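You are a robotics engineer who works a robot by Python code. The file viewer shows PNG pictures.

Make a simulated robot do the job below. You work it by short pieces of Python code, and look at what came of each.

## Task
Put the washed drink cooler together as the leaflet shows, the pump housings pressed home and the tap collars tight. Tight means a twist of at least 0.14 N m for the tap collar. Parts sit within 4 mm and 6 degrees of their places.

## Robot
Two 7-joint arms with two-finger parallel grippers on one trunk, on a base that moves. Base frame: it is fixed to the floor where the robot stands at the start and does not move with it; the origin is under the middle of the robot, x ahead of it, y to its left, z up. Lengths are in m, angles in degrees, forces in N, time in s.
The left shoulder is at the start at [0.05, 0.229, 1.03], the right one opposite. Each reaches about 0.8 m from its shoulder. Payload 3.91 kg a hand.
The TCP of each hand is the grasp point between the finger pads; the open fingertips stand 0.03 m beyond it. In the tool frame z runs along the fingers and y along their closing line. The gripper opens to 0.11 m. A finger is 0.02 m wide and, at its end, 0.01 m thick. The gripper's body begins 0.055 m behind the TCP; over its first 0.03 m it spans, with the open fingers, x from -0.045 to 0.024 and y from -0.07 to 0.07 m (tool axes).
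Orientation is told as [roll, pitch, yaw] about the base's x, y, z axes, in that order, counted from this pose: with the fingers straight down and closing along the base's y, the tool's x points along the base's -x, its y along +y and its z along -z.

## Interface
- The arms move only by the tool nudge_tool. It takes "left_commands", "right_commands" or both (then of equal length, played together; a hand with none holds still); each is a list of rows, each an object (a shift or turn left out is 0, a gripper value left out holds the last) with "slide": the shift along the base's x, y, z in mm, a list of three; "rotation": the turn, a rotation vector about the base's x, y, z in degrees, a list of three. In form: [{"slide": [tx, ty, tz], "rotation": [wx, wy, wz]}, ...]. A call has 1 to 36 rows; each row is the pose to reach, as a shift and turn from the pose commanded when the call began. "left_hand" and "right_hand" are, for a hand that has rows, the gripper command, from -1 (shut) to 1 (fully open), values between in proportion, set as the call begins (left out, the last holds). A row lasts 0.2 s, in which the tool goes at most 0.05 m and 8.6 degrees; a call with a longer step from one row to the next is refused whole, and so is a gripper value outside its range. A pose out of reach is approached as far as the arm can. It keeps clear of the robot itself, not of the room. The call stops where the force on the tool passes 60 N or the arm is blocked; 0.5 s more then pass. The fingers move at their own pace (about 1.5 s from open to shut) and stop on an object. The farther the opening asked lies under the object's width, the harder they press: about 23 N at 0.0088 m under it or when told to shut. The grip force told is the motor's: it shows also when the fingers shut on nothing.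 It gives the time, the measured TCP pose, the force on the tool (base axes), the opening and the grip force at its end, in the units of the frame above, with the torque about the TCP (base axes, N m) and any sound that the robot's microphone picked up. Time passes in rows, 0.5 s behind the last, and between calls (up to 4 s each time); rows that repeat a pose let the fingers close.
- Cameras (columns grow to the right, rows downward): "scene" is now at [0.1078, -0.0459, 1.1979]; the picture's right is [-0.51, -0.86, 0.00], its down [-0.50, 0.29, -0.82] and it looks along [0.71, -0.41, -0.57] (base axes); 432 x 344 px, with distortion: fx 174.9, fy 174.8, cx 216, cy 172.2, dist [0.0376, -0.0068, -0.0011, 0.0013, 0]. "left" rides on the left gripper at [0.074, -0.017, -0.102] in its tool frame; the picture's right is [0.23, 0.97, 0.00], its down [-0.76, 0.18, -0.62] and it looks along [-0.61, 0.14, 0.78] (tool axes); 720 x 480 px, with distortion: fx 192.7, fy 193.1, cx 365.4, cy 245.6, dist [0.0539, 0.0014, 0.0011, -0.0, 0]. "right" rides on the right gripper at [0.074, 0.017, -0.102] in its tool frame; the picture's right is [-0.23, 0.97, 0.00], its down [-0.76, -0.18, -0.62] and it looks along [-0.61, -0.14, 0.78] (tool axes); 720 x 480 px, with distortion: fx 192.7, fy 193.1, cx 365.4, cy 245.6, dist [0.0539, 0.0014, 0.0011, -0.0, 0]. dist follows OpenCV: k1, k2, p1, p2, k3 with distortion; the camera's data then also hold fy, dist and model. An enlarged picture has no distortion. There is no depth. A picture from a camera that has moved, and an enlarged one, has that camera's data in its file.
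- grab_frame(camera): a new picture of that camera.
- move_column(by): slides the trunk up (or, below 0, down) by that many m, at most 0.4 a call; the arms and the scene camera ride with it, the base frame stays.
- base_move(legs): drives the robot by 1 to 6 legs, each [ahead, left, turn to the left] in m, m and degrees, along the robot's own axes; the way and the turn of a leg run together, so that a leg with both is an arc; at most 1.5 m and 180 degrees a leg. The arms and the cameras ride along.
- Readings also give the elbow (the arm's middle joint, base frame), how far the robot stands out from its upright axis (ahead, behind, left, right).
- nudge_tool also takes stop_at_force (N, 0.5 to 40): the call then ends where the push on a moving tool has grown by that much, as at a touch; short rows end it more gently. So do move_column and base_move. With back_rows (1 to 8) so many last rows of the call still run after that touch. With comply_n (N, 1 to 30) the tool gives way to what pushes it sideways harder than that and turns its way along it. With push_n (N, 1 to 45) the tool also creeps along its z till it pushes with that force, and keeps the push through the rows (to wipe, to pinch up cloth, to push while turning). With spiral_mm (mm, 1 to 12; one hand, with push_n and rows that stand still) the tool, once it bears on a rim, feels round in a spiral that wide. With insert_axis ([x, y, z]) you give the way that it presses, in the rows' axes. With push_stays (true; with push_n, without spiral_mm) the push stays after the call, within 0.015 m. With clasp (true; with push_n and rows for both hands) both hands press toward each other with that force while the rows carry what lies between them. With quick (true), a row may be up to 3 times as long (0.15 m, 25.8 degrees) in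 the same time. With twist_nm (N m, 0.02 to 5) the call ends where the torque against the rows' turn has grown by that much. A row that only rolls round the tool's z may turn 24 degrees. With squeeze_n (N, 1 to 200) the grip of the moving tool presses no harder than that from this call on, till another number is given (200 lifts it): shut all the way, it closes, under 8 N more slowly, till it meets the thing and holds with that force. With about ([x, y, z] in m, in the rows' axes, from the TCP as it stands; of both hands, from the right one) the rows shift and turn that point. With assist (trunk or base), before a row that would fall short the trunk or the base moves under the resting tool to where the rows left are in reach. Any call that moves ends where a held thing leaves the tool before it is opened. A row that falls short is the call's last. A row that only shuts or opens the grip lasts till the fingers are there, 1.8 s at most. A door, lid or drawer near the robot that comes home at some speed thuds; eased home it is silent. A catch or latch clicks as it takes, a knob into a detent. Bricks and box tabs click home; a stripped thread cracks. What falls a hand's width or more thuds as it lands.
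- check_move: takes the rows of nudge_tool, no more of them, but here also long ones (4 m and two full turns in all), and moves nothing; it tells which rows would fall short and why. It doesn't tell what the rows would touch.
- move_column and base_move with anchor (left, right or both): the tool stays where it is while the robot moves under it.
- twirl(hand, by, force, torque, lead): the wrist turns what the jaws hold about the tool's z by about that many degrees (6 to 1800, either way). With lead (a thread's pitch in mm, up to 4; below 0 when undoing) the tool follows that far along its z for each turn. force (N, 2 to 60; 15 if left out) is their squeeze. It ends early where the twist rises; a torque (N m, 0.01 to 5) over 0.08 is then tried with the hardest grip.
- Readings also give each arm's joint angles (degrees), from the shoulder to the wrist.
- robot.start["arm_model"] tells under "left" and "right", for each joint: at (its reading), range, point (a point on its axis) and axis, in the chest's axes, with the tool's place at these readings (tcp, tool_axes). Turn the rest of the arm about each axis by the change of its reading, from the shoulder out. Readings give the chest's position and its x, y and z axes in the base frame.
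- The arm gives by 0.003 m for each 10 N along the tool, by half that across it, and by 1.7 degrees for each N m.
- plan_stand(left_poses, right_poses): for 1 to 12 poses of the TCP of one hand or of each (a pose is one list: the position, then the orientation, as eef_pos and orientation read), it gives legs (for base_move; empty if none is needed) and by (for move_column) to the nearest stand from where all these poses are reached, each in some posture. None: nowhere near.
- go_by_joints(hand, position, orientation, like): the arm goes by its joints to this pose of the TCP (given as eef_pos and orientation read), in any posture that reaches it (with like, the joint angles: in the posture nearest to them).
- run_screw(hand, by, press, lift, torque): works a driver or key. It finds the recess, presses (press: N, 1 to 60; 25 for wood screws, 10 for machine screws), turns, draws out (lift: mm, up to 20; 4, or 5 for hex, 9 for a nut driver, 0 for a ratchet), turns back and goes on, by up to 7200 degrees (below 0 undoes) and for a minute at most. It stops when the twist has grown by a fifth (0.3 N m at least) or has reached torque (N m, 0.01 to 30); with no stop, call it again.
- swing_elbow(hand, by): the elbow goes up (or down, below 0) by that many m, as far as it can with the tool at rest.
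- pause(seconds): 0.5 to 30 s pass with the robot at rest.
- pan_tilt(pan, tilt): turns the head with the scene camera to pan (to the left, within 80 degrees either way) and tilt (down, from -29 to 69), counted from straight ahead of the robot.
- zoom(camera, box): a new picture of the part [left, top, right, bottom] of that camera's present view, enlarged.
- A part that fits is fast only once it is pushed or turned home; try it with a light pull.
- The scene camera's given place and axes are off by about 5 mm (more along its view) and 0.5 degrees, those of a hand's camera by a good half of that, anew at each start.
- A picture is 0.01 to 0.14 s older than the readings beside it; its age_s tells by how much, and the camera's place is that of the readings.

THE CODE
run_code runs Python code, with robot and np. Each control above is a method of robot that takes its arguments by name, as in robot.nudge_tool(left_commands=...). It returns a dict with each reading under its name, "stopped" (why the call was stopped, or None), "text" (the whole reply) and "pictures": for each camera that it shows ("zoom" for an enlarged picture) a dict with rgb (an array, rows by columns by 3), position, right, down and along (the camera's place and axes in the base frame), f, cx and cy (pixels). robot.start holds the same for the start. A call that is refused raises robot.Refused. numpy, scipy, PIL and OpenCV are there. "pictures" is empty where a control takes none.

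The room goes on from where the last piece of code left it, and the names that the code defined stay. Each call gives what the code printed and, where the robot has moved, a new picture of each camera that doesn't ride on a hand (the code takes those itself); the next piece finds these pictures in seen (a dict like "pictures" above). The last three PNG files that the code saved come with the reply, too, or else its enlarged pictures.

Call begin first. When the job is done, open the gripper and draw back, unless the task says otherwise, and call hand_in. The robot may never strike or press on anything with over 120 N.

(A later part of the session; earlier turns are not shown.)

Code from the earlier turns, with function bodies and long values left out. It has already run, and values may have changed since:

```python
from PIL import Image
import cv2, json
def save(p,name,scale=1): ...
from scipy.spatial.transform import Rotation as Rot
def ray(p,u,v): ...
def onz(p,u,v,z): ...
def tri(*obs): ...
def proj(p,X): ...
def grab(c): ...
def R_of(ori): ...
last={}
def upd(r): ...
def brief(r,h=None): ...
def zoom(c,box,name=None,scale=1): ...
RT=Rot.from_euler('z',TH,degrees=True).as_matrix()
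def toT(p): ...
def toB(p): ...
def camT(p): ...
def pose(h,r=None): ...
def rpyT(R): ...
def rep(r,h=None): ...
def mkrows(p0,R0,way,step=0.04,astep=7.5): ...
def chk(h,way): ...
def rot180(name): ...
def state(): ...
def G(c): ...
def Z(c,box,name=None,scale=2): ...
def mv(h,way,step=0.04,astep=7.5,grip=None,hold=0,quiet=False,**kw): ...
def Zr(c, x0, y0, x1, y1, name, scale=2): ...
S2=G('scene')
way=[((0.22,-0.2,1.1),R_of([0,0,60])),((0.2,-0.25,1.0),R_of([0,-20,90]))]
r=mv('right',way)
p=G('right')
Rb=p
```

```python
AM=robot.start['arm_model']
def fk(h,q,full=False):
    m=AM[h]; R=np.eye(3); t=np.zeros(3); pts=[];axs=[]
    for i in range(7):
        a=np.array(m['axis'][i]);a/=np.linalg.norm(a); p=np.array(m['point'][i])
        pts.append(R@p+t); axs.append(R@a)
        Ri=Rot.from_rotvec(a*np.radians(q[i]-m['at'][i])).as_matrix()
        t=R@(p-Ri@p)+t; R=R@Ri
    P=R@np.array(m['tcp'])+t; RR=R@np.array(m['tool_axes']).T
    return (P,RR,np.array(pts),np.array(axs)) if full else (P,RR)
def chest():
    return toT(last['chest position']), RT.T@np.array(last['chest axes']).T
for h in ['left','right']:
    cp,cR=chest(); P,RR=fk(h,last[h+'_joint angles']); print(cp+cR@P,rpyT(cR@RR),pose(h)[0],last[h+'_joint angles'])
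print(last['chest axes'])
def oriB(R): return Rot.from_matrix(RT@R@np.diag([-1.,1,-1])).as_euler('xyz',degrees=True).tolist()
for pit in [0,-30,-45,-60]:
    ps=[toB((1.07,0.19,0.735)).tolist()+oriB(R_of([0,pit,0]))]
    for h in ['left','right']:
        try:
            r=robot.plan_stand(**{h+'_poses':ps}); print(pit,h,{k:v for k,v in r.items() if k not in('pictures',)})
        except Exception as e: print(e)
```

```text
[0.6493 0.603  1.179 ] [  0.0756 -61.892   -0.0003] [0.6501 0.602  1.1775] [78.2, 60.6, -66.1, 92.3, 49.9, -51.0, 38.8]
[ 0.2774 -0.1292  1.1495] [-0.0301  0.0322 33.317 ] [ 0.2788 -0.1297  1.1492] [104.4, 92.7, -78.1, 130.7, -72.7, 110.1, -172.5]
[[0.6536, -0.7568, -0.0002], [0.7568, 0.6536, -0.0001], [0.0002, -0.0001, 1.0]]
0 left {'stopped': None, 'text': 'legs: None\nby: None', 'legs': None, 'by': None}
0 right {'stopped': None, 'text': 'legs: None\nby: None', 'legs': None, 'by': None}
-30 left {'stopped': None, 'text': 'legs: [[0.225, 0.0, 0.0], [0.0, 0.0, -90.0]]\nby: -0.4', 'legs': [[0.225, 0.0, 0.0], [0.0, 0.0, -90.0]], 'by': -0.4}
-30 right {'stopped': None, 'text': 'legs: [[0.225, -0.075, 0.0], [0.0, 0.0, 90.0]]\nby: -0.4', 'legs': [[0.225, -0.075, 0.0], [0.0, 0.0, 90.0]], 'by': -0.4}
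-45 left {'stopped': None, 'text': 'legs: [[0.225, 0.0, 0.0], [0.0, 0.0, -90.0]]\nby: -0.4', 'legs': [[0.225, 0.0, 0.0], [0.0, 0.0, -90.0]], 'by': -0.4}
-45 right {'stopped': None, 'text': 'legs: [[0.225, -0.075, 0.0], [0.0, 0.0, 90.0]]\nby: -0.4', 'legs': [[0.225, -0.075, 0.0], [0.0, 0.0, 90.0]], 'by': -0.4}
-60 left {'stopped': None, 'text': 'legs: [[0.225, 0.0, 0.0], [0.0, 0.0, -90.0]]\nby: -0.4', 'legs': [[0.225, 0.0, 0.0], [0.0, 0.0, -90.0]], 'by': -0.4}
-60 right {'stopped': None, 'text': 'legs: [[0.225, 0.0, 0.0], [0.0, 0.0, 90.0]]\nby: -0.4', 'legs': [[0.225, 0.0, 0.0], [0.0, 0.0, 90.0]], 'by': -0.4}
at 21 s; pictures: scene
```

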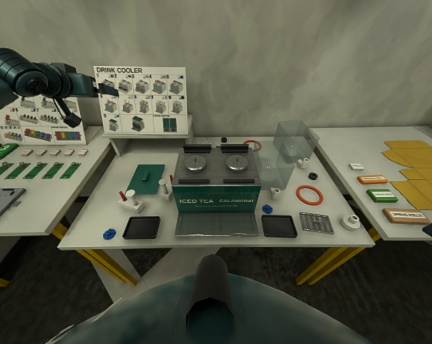

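```python
from scipy.optimize import least_squares
def ik(h,P,R,q0,cp=None,cR=None,wq=0.0005,margin=2):
    if cp is None: cp,cR=chest()
    Pc=cR.T@(np.array(P)-cp); Rc=cR.T@R
    rg=np.array(AM[h]['range']); lo=rg[:,0]+margin; hi=rg[:,1]-margin; lo[3]=3
    q0=np.clip(np.array(q0,float),lo+.01,hi-.01)
    def f(q):
        p,r=fk(h,q)
        return np.r_[(p-Pc),0.2*Rot.from_matrix(r@Rc.T).as_rotvec(),wq*np.radians(q-q0)]
    s=least_squares(f,q0,bounds=(lo,hi),x_scale=50)
    e=f(s.x)
    return s.x,np.linalg.norm(e[:3]),np.degrees(np.linalg.norm(e[3:6])/0.2)
def gbj(h,P,R,like=None):
    a=dict(hand=h,position=toB(P).tolist(),orientation=oriB(R))
    if like is not None: a['like']=[float(x) for x in like]
    r=robot.go_by_joints(**a); rep(r,h); print(r[h+'_joint angles']); return r
P=(0.24,-0.22,1.12);R=R_of([0,-25,90])
q,e,ea=ik('right',P,R,[100,90,-78,125,107,-100,-30]);print(q,e,ea)
if e<0.003:
    r=gbj('right',P,R,q)
    p=G('right');save(p,'right.png',2);rot180('right.png'); Rb2=p
```

```text
[ 104.4695  112.1833  -86.8243  112.526   117.3381 -105.6333  -82.2886] 1.0211533860366121e-06 0.00040580452144034447
right T [ 0.2386 -0.2194  1.1207] rpy [ -0.3 -25.1  90.1] F [ 0.1 -0.5  0.8] M [ 0.01  0.02 -0.04] w 0.11 g 0.1
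[99.6, 112.7, -83.9, 112.9, 118.3, -103.5, -83.3]
at 26 s; pictures: scene, right.png
```

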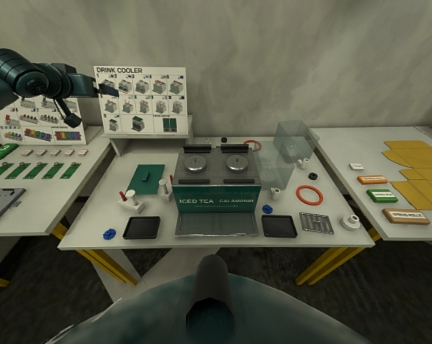

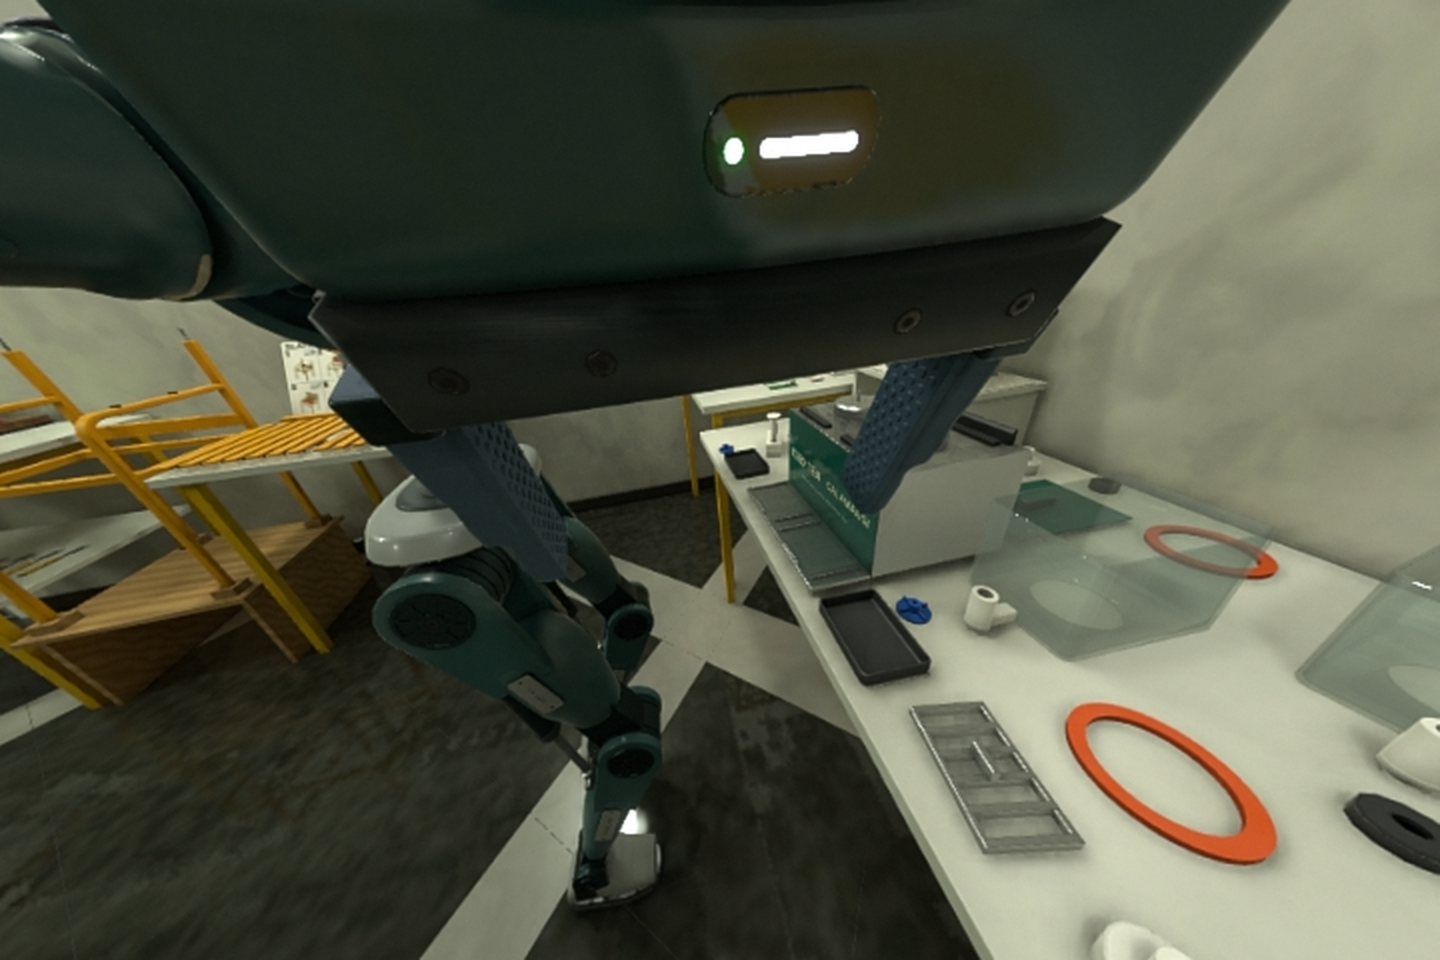

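```python
def ony(p,u,v,y):
    o,r=ray(p,u,v); return o+r*(y-o[1])/r[1]
def onx(p,u,v,x):
    o,r=ray(p,u,v); return o+r*(x-o[0])/r[0]
def uv(x,y): return 720-(x+1)/2, 480-(y+1)/2      # from doubled, rotated picture
print('hip',tri((Rb2,*uv(430,620)),(Rb,*uv(0,900))))
print('knee R',tri((Rb2,*uv(630,762)),(Rb,*uv(548,810))))
print('knee L',tri((Rb2,*uv(630,624)),(Rb,*uv(408,722))))
r=mv('right',((0.22,-0.25,1.1),R_of([0,-55,100])))
p=G('right');save(p,'right.png',2);rot180('right.png'); Rb3=p
```

```text
hip (array([ 0.1188, -0.0846,  1.0751]), [82.1, 82.1])
knee R (array([0.1086, 0.0481, 0.5052]), [1.9, 1.9])
knee L (array([0.1203, 0.308 , 0.5154]), [3.1, 3.1])
right T [ 0.2202 -0.2496  1.0997] rpy [  0.2 -55.   99.9] F [-0.1 -0.3 -0.3] M [-0.01 -0.03 -0.02] w 0.11 g 0.1
   right joints allow a turn about the tool's z of: [310.0, -60.0]
at 28 s; pictures: scene, right.png
```

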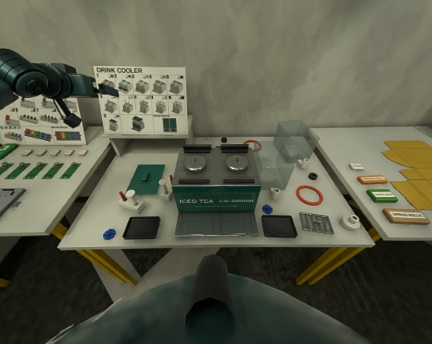

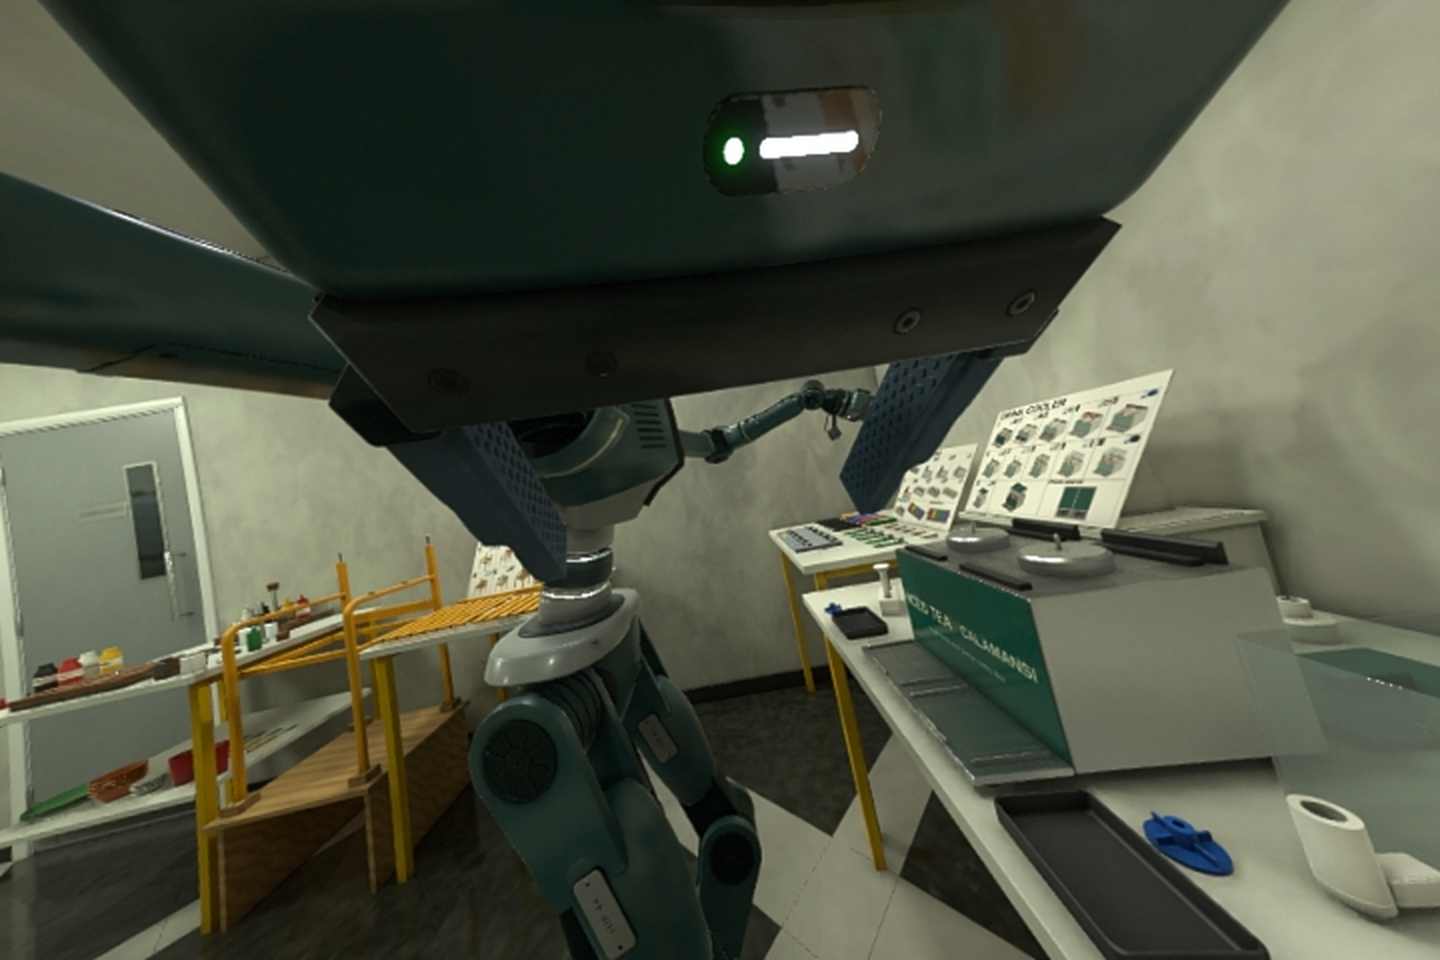

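```python
print('hip',tri((Rb2,*uv(430,620)),(Rb3,*uv(516,762))))
print('knee L',tri((Rb2,*uv(630,624)),(Rb3,*uv(731,858))))
for n,xy,y in [('chest front',(684,460),0.2),('chest low',(650,505),0.22),('waist',(612,560),0.24),('pelvis front',(638,600),0.3),('pelvis rear',(484,665),0.1),('thighR',(640,790),0.09),('thighR2',(680,860),0.09),('thighR3',(712,950),0.09),('kneeL',(762,860),0.33)]:
    print(n,ony(Rb3,*uv(*xy),y))
print('thigh plate',tri((Rb2,*uv(533,693)),(Rb3,*uv(603,912))))
```

```text
hip (array([-0.0792,  0.0995,  0.8213]), [0.1, 0.1])
knee L (array([0.1007, 0.4173, 0.4009]), [1.3, 1.3])
chest front [0.1726 0.2    1.1422]
chest low [0.1057 0.22   1.0852]
waist [0.0261 0.24   1.0104]
pelvis front [0.0397 0.3    0.9263]
pelvis rear [-0.1021  0.1     0.9366]
thighR [0.0633 0.09   0.7713]
thighR2 [0.0959 0.09   0.6942]
thighR3 [0.1152 0.09   0.6055]
kneeL [0.1663 0.33   0.4669]
thigh plate (array([0.0029, 0.086 , 0.6627]), [1.8, 1.8])
at 28 s; pictures: none, as the robot has not moved
```

```python
r=mv('right',[((0.3,-0.15,1.15),R_of([0,-25,60])),((0.42,-0.05,1.15),R_of([0,-10,10]))])
r=mv('left',[((0.48,0.45,1.15),R_of([0,-10,-10]))])
t0=last['t']
r=robot.base_move(legs=[[0.15,0,0]]); rep(r); print(r['t']-t0,chest()[0],r['left_joint angles'],r['right_joint angles'])
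V={}
for c in ['left','right']:
    p=G(c);save(p,c+'.png',2);rot180(c+'.png'); V[c+'0']=p
```

```text
right T [ 0.4215 -0.052   1.1488] rpy [  0.3 -10.1   9.8] F [-0.3 -0.5  0.1] M [ 0.01 -0.01 -0.01] w 0.11 g 0.0
   right joints allow a turn about the tool's z of: [130.0, -210.0]
left T [0.4809 0.4514 1.1483] rpy [  0.3 -10.2 -10. ] F [-0.5 -0.2  0.2] M [ 0.02 -0.04  0.  ] w 0.1103 g 0.1
   left joints allow a turn about the tool's z of: [210.0, -120.0]
left T [0.6295 0.4516 1.1483] rpy [  0.1 -10.1  -9.9] F [-0.1 -0.1 -0.8] M [-0.01 -0.    0.02] w 0.1103 g 0.2
right T [ 0.5691 -0.0519  1.1491] rpy [  0.2 -10.   10. ] F [-0.7 -0.2 -0.2] M [ 0.03  0.   -0.02] w 0.11 g 0.0
1.8000000000000043 [0.1497 0.2398 1.2325] [88.3, 46.8, -68.5, 103.4, 86.1, -103.0, 45.1] [95.2, 66.7, -75.8, 115.0, 93.9, -98.2, 38.5]
at 36 s; pictures: scene, left.png, right.png
```

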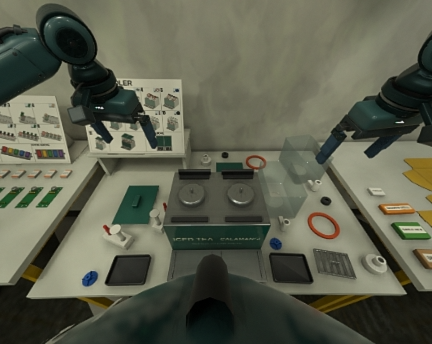

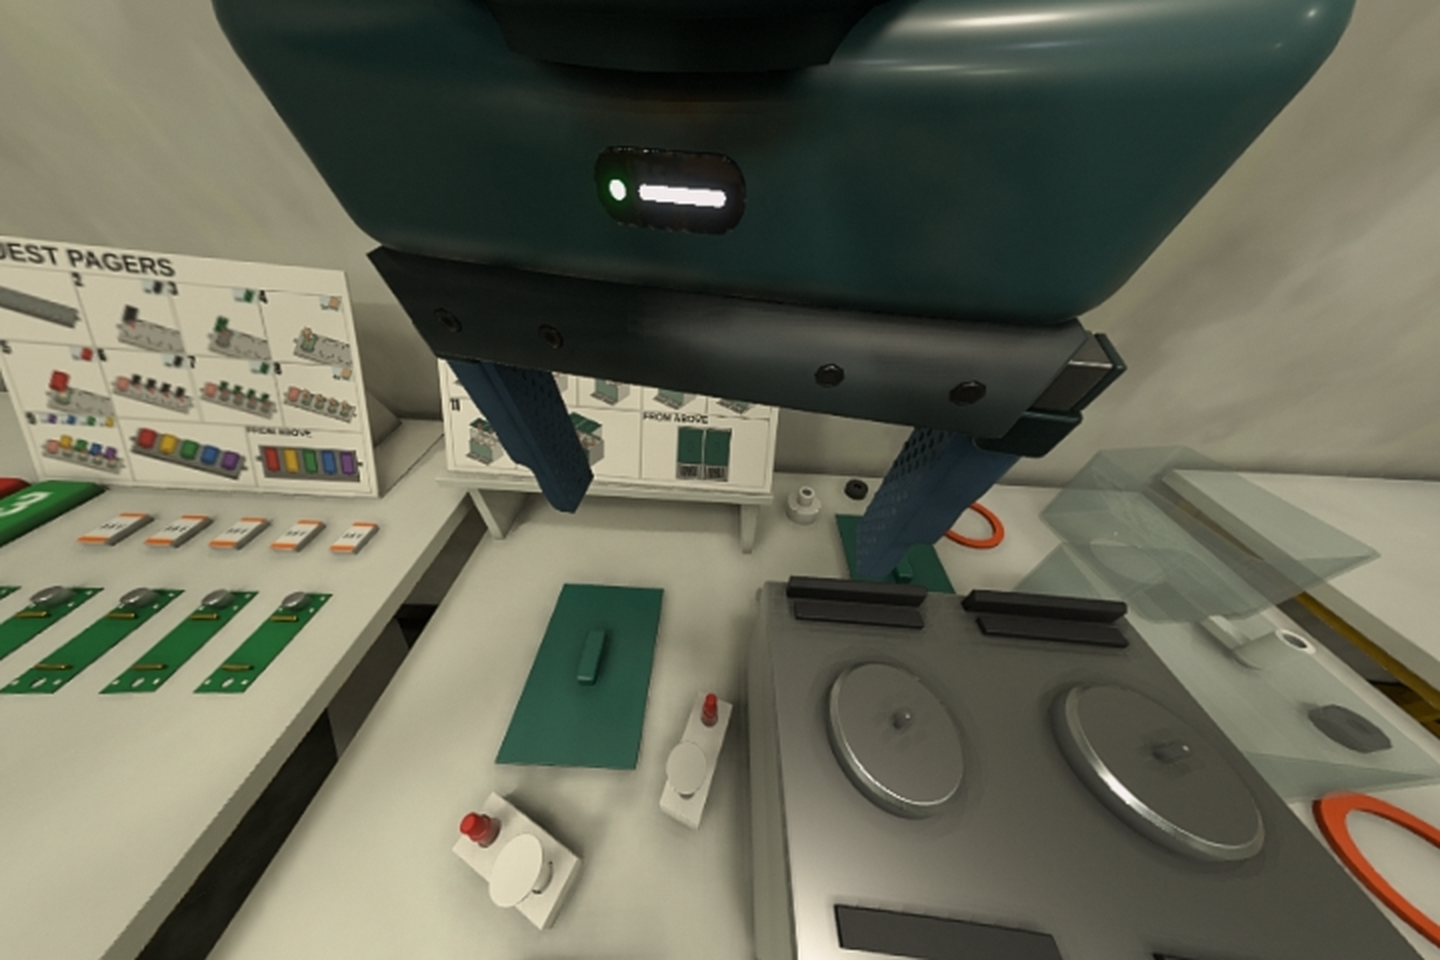

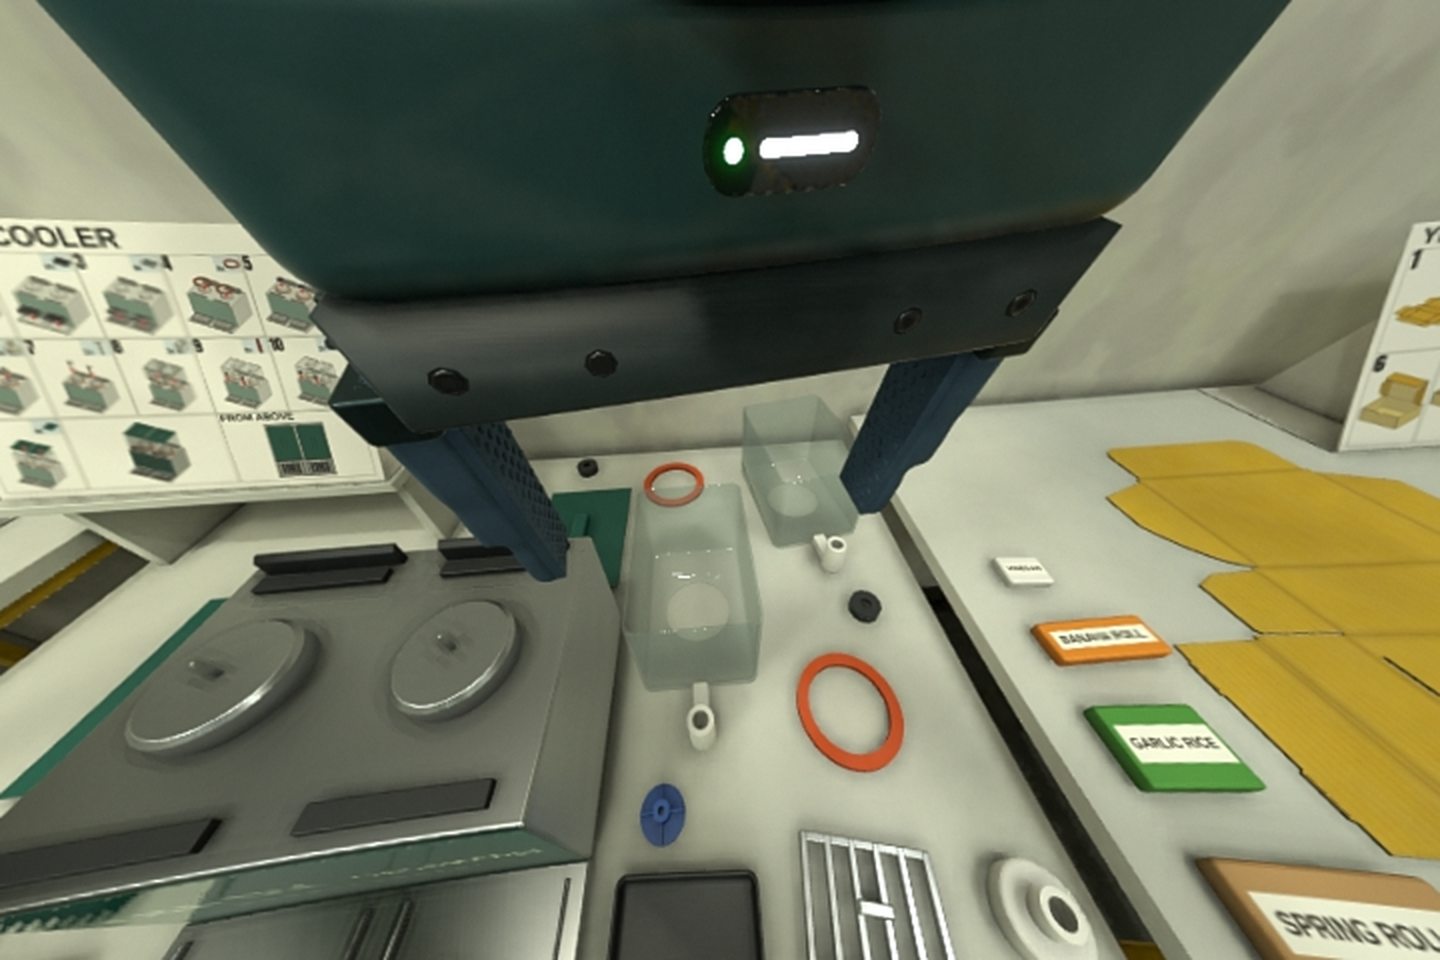

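```python
way=[((0.7,0.3,1.15),R_of([0,-10,-15])),((0.79,0.27,1.12),R_of([0,-12,-15]))]
t=chk('left',way);print(t)
if t.startswith('every'):
    r=mv('left',way,hold=2)
    p=G('left');save(p,'left.png',2);rot180('left.png'); V['l1']=p
```

```text
every row is in reach
left T [0.7904 0.2715 1.1215] rpy [  0.1 -12.  -15.1] F [ 0.6  0.2 -0.1] M [ 0.   -0.03 -0.03] w 0.1103 g 0.0
   left joints allow a turn about the tool's z of: [190.0, -150.0]
at 38 s; pictures: scene, left.png
```

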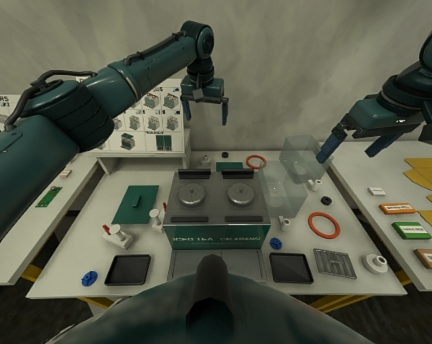

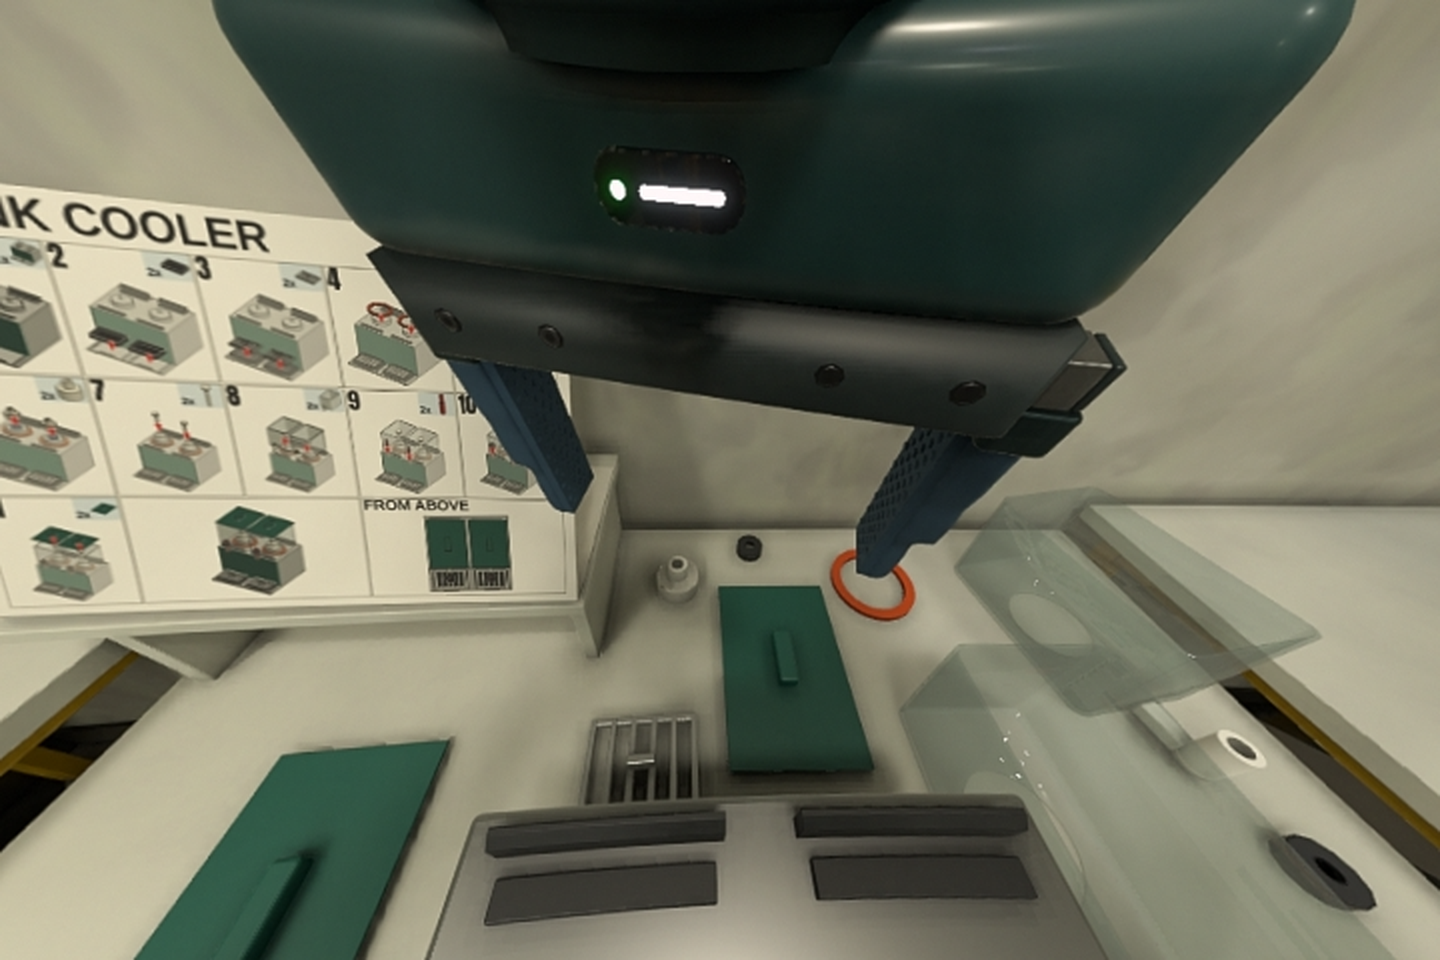

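```python
import time
for i in range(3):
    r=state()
    for c in ['left','right']:
        p=G(c); P,R=p['tcp']
        C=np.stack([p['right'],p['down'],p['along']],1)
        print(c,P,rpyT(R),R.T@(p['position']-P),(R.T@C).T.ravel())
```

```text
left [0.7902 0.2716 1.1214] [  0.1 -12.  -15.1] [ 0.0728 -0.0175 -0.1026] [ 0.229   0.9734 -0.0014 -0.7618  0.1784 -0.6226 -0.6059  0.1436  0.7825]
right [ 0.5715 -0.0525  1.1503] [  0.2 -10.   10. ] [ 0.0749  0.0171 -0.1016] [-0.2273  0.9738 -0.0026 -0.761  -0.1793 -0.6234 -0.6076 -0.1397  0.7818]
left [0.7903 0.2717 1.1214] [  0.1 -12.  -15.1] [ 0.0728 -0.0176 -0.1026] [ 0.2292  0.9734 -0.0013 -0.7619  0.1785 -0.6225 -0.6058  0.1436  0.7826]
right [ 0.5715 -0.0525  1.1503] [  0.2 -10.   10. ] [ 0.0749  0.0171 -0.1017] [-0.2273  0.9738 -0.0026 -0.761  -0.1793 -0.6236 -0.6076 -0.1397  0.7818]
left [0.7903 0.2717 1.1215] [  0.1 -12.  -15.1] [ 0.0728 -0.0176 -0.1025] [ 0.2292  0.9734 -0.0014 -0.7619  0.1785 -0.6226 -0.6058  0.1437  0.7825]
right [ 0.5715 -0.0525  1.1503] [  0.2 -10.   10. ] [ 0.0749  0.0171 -0.1017] [-0.2272  0.9739 -0.0026 -0.761  -0.1792 -0.6236 -0.6077 -0.1396  0.7818]
at 40 s; pictures: scene
```

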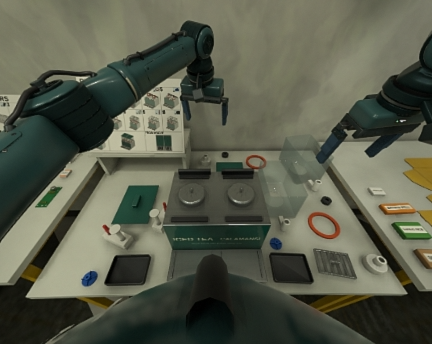

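```python
def Rz(a): return Rot.from_euler('z',a,degrees=True).as_matrix()
def Rx(a): return Rot.from_euler('x',a,degrees=True).as_matrix()
def Ry(a): return Rot.from_euler('y',a,degrees=True).as_matrix()
CAMP={'left':np.array([0.074,-0.017,-0.102]),'right':np.array([0.074,0.017,-0.102])}
def lookpose(h,target,d,R,ax=10,ay=0):
    dv=np.array([-np.tan(np.radians(ax)),np.tan(np.radians(ay)),1.]);dv/=np.linalg.norm(dv)
    cam=np.array(target)-d*(R@dv)
    return cam-R@CAMP[h]
def zoomat(c,X,half,name=None,scale=2,p=None,rot=True):
    # enlarge round the 3D point X, half = half-height of the box in wide-picture pixels
    p=p or G(c)
    u,v=proj(p,np.array(X,float))[0]; H,W=p['rgb'].shape[:2]
    hw=half*W/H
    u=np.clip(u,hw,W-hw); v=np.clip(v,half,H-half)
    z=Z(c,[u-hw,v-half,u+hw,v+half],name,scale)
    if name and c!='scene' and rot: rot180(name)
    return z
LC=np.array([0.92,0.58,1.03])
CAL={'left':[],'right':[],'scene':[]}
def calview(h,tgt=LC,half=85):
    state(); p=G(h); z=zoomat(h,tgt,half,p=p); CAL[h].append((p,z)); return z
specs=[(-60,0,0,0.36,10,0),(-65,25,0,0.36,10,0),(-60,0,50,0.36,10,0),(-60,-15,90,0.38,10,0),(-45,0,0,0.34,22,0),(-60,0,-50,0.36,10,0),(-65,10,-90,0.38,10,0),(-70,-10,0,0.36,5,30),(-60,35,0,0.40,10,-25)]
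for pit,yaw,roll,d,ax,ay in specs:
    R=R_of([0,pit,yaw])@Rz(roll); P=lookpose('left',LC,d,R,ax,ay)
    q,e,ea=ik('left',P,R,last['left_joint angles']); print(P,np.round(q),round(e,4))
```

```text
[0.707  0.597  1.1662] [ 79.  75. -71. 114.  49. -53.  50.] 0.0
[0.7098 0.5007 1.1471] [ 75.  49. -72. 116.  18. -95.  81.] 0.0
[0.7115 0.5821 1.1739] [ 85.  73. -76. 114.  48. -55.   2.] 0.0
[0.6984 0.6311 1.1808] [ 85.  83. -76. 106.  80. -40. -76.] 0.0
[0.7315 0.597  1.143 ] [ 80.  66. -69. 101.  63. -65.  37.] 0.0
[0.6985 0.5997 1.1514] [ 72.  77. -66. 116.  46. -52. 101.] 0.0
[0.6686 0.5438 1.1296] [ 24.  -0.  10. 128.  -3. -87.  87.] 0.0
[0.7142 0.4513 1.1454] [ 59.  57. -57. 120.  24. -58.  58.] 0.0
[0.6374 0.6066 1.1674] [ 80.  69. -71. 127.  32. -97.  83.] 0.0
at 40 s; pictures: none, as the robot has not moved
```

```python
def go(h,way,**kw):
    if isinstance(way,tuple): way=[way]
    t=chk(h,way)
    if not t.startswith('every'):
        print('NOT MOVED:',t); return None
    return mv(h,way,**kw)
go('left',((0.68,0.4,1.15),R_of([0,-30,-10])),quiet=True)
order=[0,4,2,3,0,5,7,1,8]
ims=[]
for i in order:
    pit,yaw,roll,d,ax,ay=specs[i]
    R=R_of([0,pit,yaw])@Rz(roll); P=lookpose('left',LC,d,R,ax,ay)
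    if go('left',(P,R),quiet=True) is None: continue
    z=calview('left',half=100); ims.append(cv2.resize(z['rgb'],(480,320)))
    print(i,z['f'],last['left_joint angles'])
def sheet(ims,n,name):
    ims=list(ims)
    while len(ims)%n: ims.append(np.zeros_like(ims[0]))
    Image.fromarray(np.vstack([np.hstack(ims[i:i+n]) for i in range(0,len(ims),n)]).astype(np.uint8)).save(name)
sheet(ims,3,'sheet.png')
```

```text
0 477.1 [74.8, 75.2, -65.8, 114.3, 49.0, -54.6, 48.5]
4 478.2 [81.4, 65.9, -69.9, 100.4, 63.3, -65.1, 36.9]
2 477.1 [82.3, 72.6, -72.6, 114.0, 48.8, -56.7, 1.1]
3 477.1 [83.4, 82.3, -73.8, 105.3, 81.2, -40.2, -77.9]
0 477.1 [75.2, 75.1, -67.3, 113.9, 48.3, -53.8, 49.2]
5 477.1 [66.3, 76.7, -61.0, 115.7, 45.3, -51.9, 100.1]
7 489.5 [69.3, 59.5, -70.9, 120.3, 21.3, -54.7, 66.7]
1 477.1 [72.0, 48.3, -70.1, 116.5, 16.8, -94.9, 80.6]
8 498.6 [72.6, 68.1, -63.8, 126.8, 30.0, -97.7, 80.9]
at 62 s; pictures: scene, sheet.png
```

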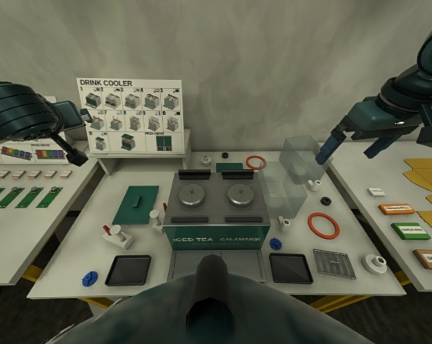

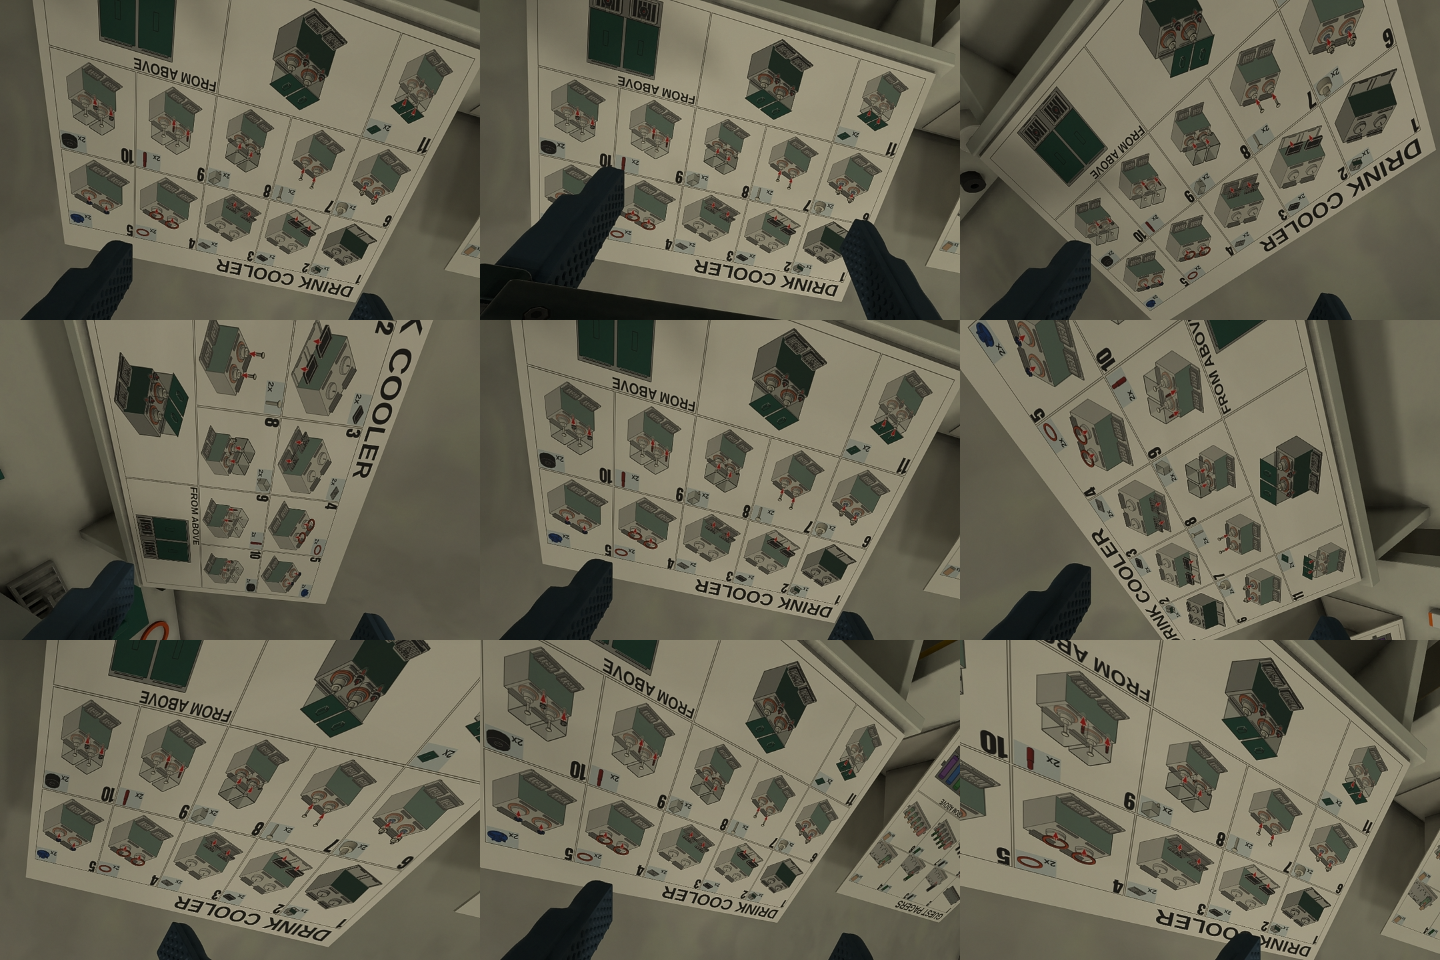

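```python
go('left',[((0.5,0.72,1.15),R_of([0,-20,0]))])
specsR=[(-60,45,0,0.42,10,0),(-45,45,0,0.40,22,0),(-60,40,45,0.42,10,0),(-60,45,-50,0.42,10,0),(-60,45,-95,0.42,10,0),(-65,15,0,0.40,8,25),(-62,65,0,0.42,8,-22),(-65,30,0,0.33,10,0)]
q=last['right_joint angles']
for pit,yaw,roll,d,ax,ay in specsR:
    R=R_of([0,pit,yaw])@Rz(roll); P=lookpose('right',LC,d,R,ax,ay)
    q,e,ea=ik('right',P,R,q); print(P,np.round(q),round(e,4))
```

```text
left T [0.4993 0.7201 1.1488] rpy [ -0.  -19.9  -0.4] F [-0.3 -0.2  0.7] M [0.02 0.01 0.  ] w 0.1103 g 0.1
   left joints allow a turn about the tool's z of: [180.0, -150.0]
[0.7416 0.3775 1.1867] [ 87.   7. -77.  79.  54. -49.  35.] 0.0
[0.7597 0.3956 1.1665] [ 90.  -4. -75.  58.  68. -60.  19.] 0.0
[0.7172 0.3931 1.1761] [ 72.  -0. -61.  84.  34. -64.  79.] 0.0
[0.7412 0.3869 1.1977] [ 89.   6. -78.  77.  56. -48. -15.] 0.0
[0.7333 0.3969 1.2004] [ 97.   5. -88.  78.  60. -43. -53.] 0.0
[0.7519 0.3437 1.1601] [ 66.  -3. -60.  84.   8. -75.  52.] 0.0
[0.6919 0.4198 1.1808] [ 65.  -4. -48.  79.  54. -61.  -3.] 0.0
[0.7596 0.4678 1.1394] [ 67. -20. -55.  58.   9. -55.  38.] 0.0
at 64 s; pictures: scene
```

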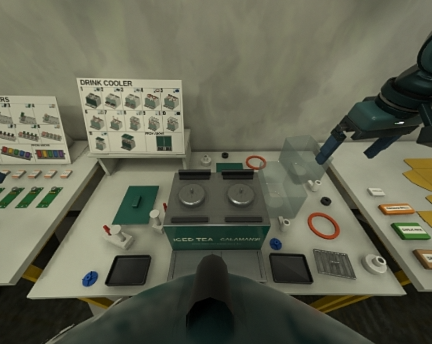

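```python
go('right',((0.65,0.2,1.17),R_of([0,-40,30])),quiet=True)
ims=[]
for i in [0,1,2,5,0,3,4,3,6,7]:
    pit,yaw,roll,d,ax,ay=specsR[i]
    if i==7: d=0.37
    R=R_of([0,pit,yaw])@Rz(roll); P=lookpose('right',LC,d,R,ax,ay)
    if go('right',(P,R),quiet=True) is None: continue
    z=calview('right',half=90); ims.append(cv2.resize(z['rgb'],(480,320)))
    print(i,z['f'],last['right_joint angles'])
sheet(ims,3,'sheet.png')
go('right',[((0.65,0.2,1.17),R_of([0,-40,30])),((0.55,-0.05,1.15),R_of([0,-10,10]))])
```

```text
0 527.3 [86.1, 7.7, -76.4, 80.1, 53.2, -49.2, 35.0]
1 528.3 [90.0, -3.7, -76.5, 58.5, 69.3, -58.4, 19.0]
2 527.3 [80.1, 4.0, -72.2, 84.4, 40.0, -57.8, 87.9]
5 552.6 [88.2, 4.2, -87.2, 83.6, 26.4, -67.9, 76.0]
0 527.1 [91.6, 8.3, -84.8, 79.5, 57.0, -43.5, 39.5]
3 527.1 [101.1, 6.8, -95.7, 77.7, 64.2, -36.7, -5.2]
4 527.1 [108.9, 4.0, -105.3, 77.9, 67.7, -31.2, -42.8]
3 527.3 [101.8, 6.6, -96.2, 77.3, 65.2, -36.8, -5.5]
6 537.8 [91.7, 8.1, -86.1, 80.4, 78.8, -33.2, 13.9]
7 527.3 [86.0, -7.3, -87.1, 72.8, 27.8, -55.3, 68.1]
right T [ 0.5512 -0.0481  1.1474] rpy [ -0.  -10.5  10. ] F [ 0.8  0.8 -0.4] M [ 0.   -0.03  0.01] w 0.11 g 0.1
   right joints allow a turn about the tool's z of: [130.0, -210.0]
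at 90 s; pictures: scene, sheet.png
```

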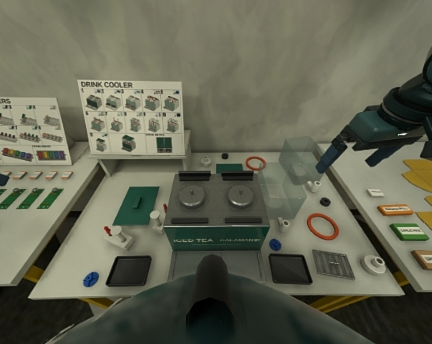

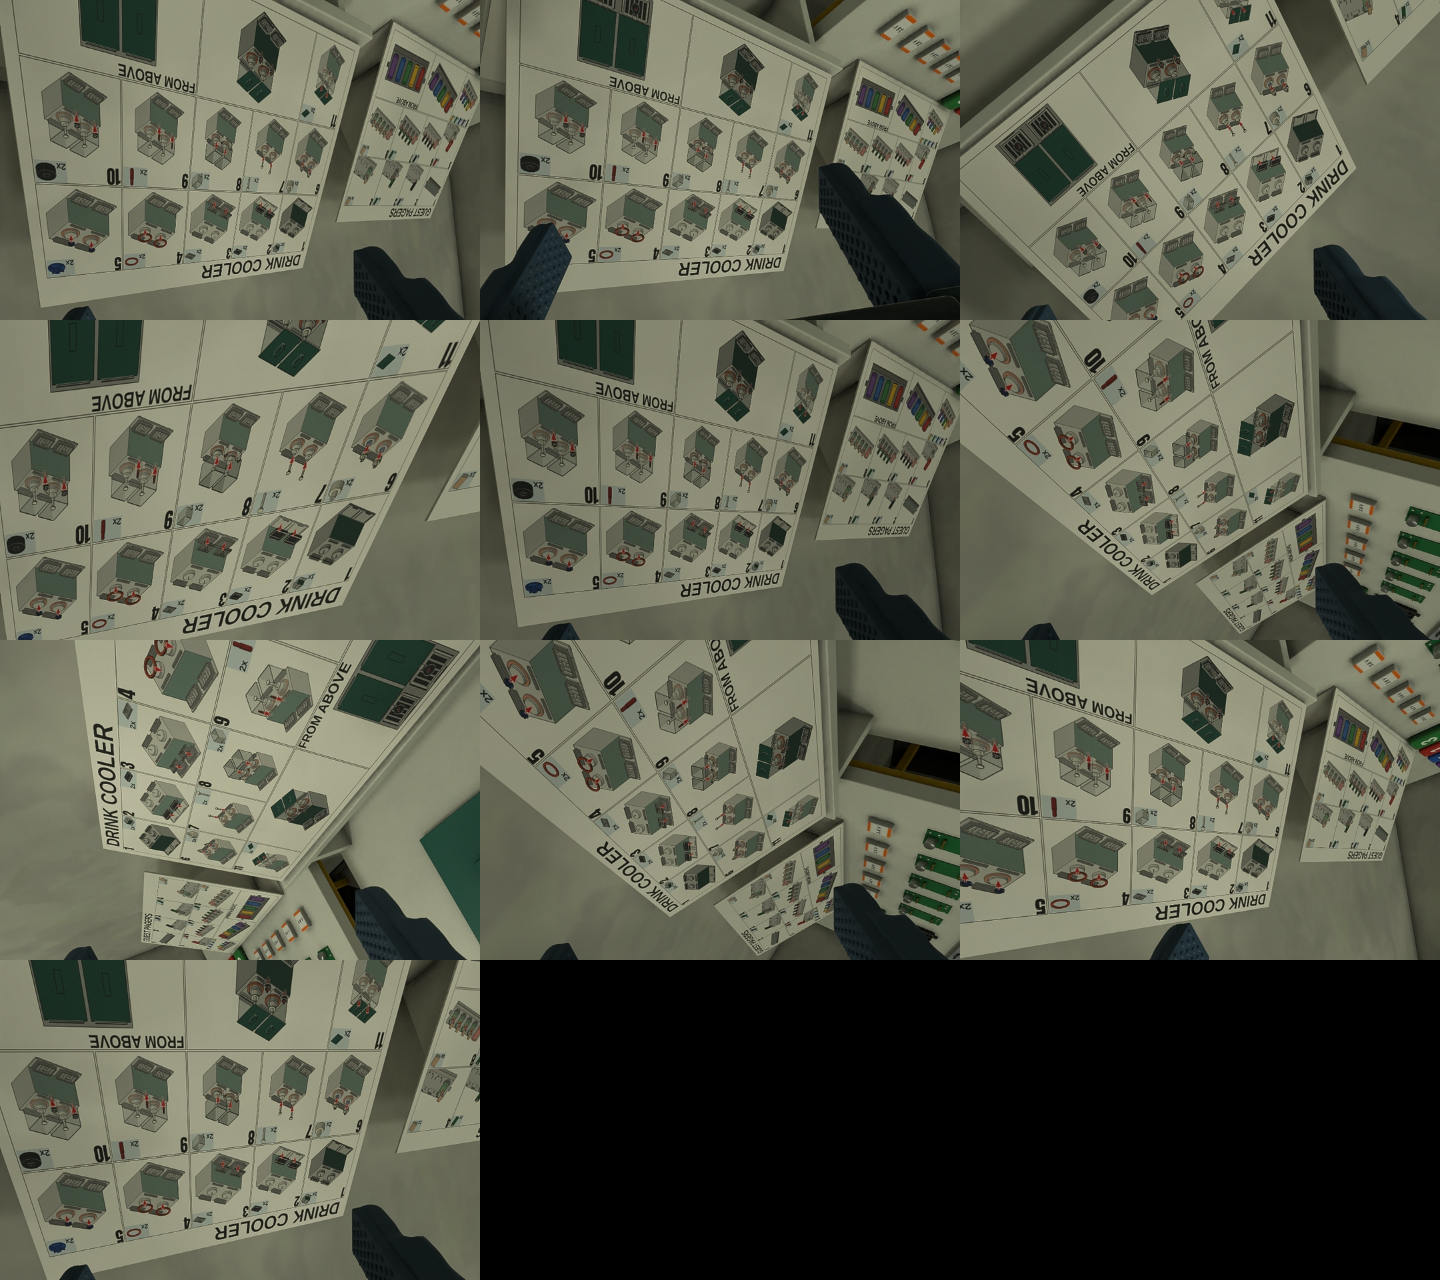

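```python
# scene views too
for pan,tilt in [(0,45),(25,20),(-10,25),(40,40)]:
    upd(robot.pan_tilt(pan=pan,tilt=tilt)); state()
    p=G('scene'); z=zoomat('scene',LC,48,p=p); CAL['scene'].append((p,z))
upd(robot.pan_tilt(pan=0,tilt=45))
def Kof(p): return np.array([[p['f'],0,p['cx']],[0,p.get('fy',p['f']),p['cy']],[0,0,1.]])
def Cof(p): return np.stack([p['right'],p['down'],p['along']],1)
def planeH(p,O,ex,ey):   # plane coords (px) -> image
    return Kof(p)@Cof(p).T@np.stack([ex,ey,O-p['position']],1)
O=np.array([0.975,0.80,1.19]); ex=np.array([0,-1,0])*0.0006; ey=np.array([-0.342,0,-0.94])*0.0006
views=[(c,z) for c in ['left','right','scene'] for p,z in CAL[c]]
def rect(z):
    H=planeH(z,O,ex,ey); g=cv2.cvtColor(z['rgb'],cv2.COLOR_RGB2GRAY)
    return cv2.warpPerspective(g,H,(740,560),flags=cv2.INTER_CUBIC|cv2.WARP_INVERSE_MAP),H
sift=cv2.SIFT_create(contrastThreshold=0.02)
ref,Href=rect(views[0][1]); k0,d0=sift.detectAndCompute(ref,None)
obs=[]
pts0=cv2.goodFeaturesToTrack(ref,250,0.03,12)
for vi,(c,z) in enumerate(views):
    im,H=rect(z); k,d=sift.detectAndCompute(im,None)
    m=[a for a,b in cv2.BFMatcher().knnMatch(d0,d,k=2) if a.distance<0.75*b.distance]
    A=np.float32([k0[a.queryIdx].pt for a in m]);B=np.float32([k[a.trainIdx].pt for a in m])
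    H2,inl=cv2.findHomography(A,B,cv2.RANSAC,2.0)
    Ht=H@H2
    g=cv2.cvtColor(z['rgb'],cv2.COLOR_RGB2GRAY)
    im2=cv2.warpPerspective(g,Ht,(740,560),flags=cv2.INTER_CUBIC|cv2.WARP_INVERSE_MAP)
    def hp(a): a=a.astype(np.float32); b=cv2.GaussianBlur(a,(0,0),8)+1; return np.clip(cv2.GaussianBlur(a,(0,0),1.0)/b*128,0,255).astype(np.uint8)
    p1,st,er=cv2.calcOpticalFlowPyrLK(hp(ref),hp(im2),pts0,None,winSize=(21,21),maxLevel=0)
    ok=(st[:,0]==1)&(np.linalg.norm((p1-pts0)[:,0],axis=1)<1.0)&(er[:,0]<12)
    u=cv2.perspectiveTransform(p1,Ht)[:,0]
    ok&=(u[:,0]>8)&(u[:,1]>8)&(u[:,0]<g.shape[1]-8)&(u[:,1]<g.shape[0]-8)
    for j in np.where(ok)[0]: obs.append((vi,j,u[j,0],u[j,1]))
    print(c,len(m),inl.sum(),ok.sum())
Image.fromarray(ref).save('ref.png')
```

```text
left 1621 1621 241
left 742 512 210
left 617 422 208
left 500 320 162
left 865 648 239
left 710 490 206
left 709 500 216
left 723 492 233
left 654 448 197
right 656 456 237
right 618 436 230
right 637 477 218
right 639 430 209
right 653 467 237
right 521 332 211
right 542 322 193
right 536 341 211
right 624 414 220
right 705 506 229
scene 572 438 237
scene 475 348 237
scene 600 469 237
scene 509 383 235
at 98 s; pictures: scene, ref.png
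```

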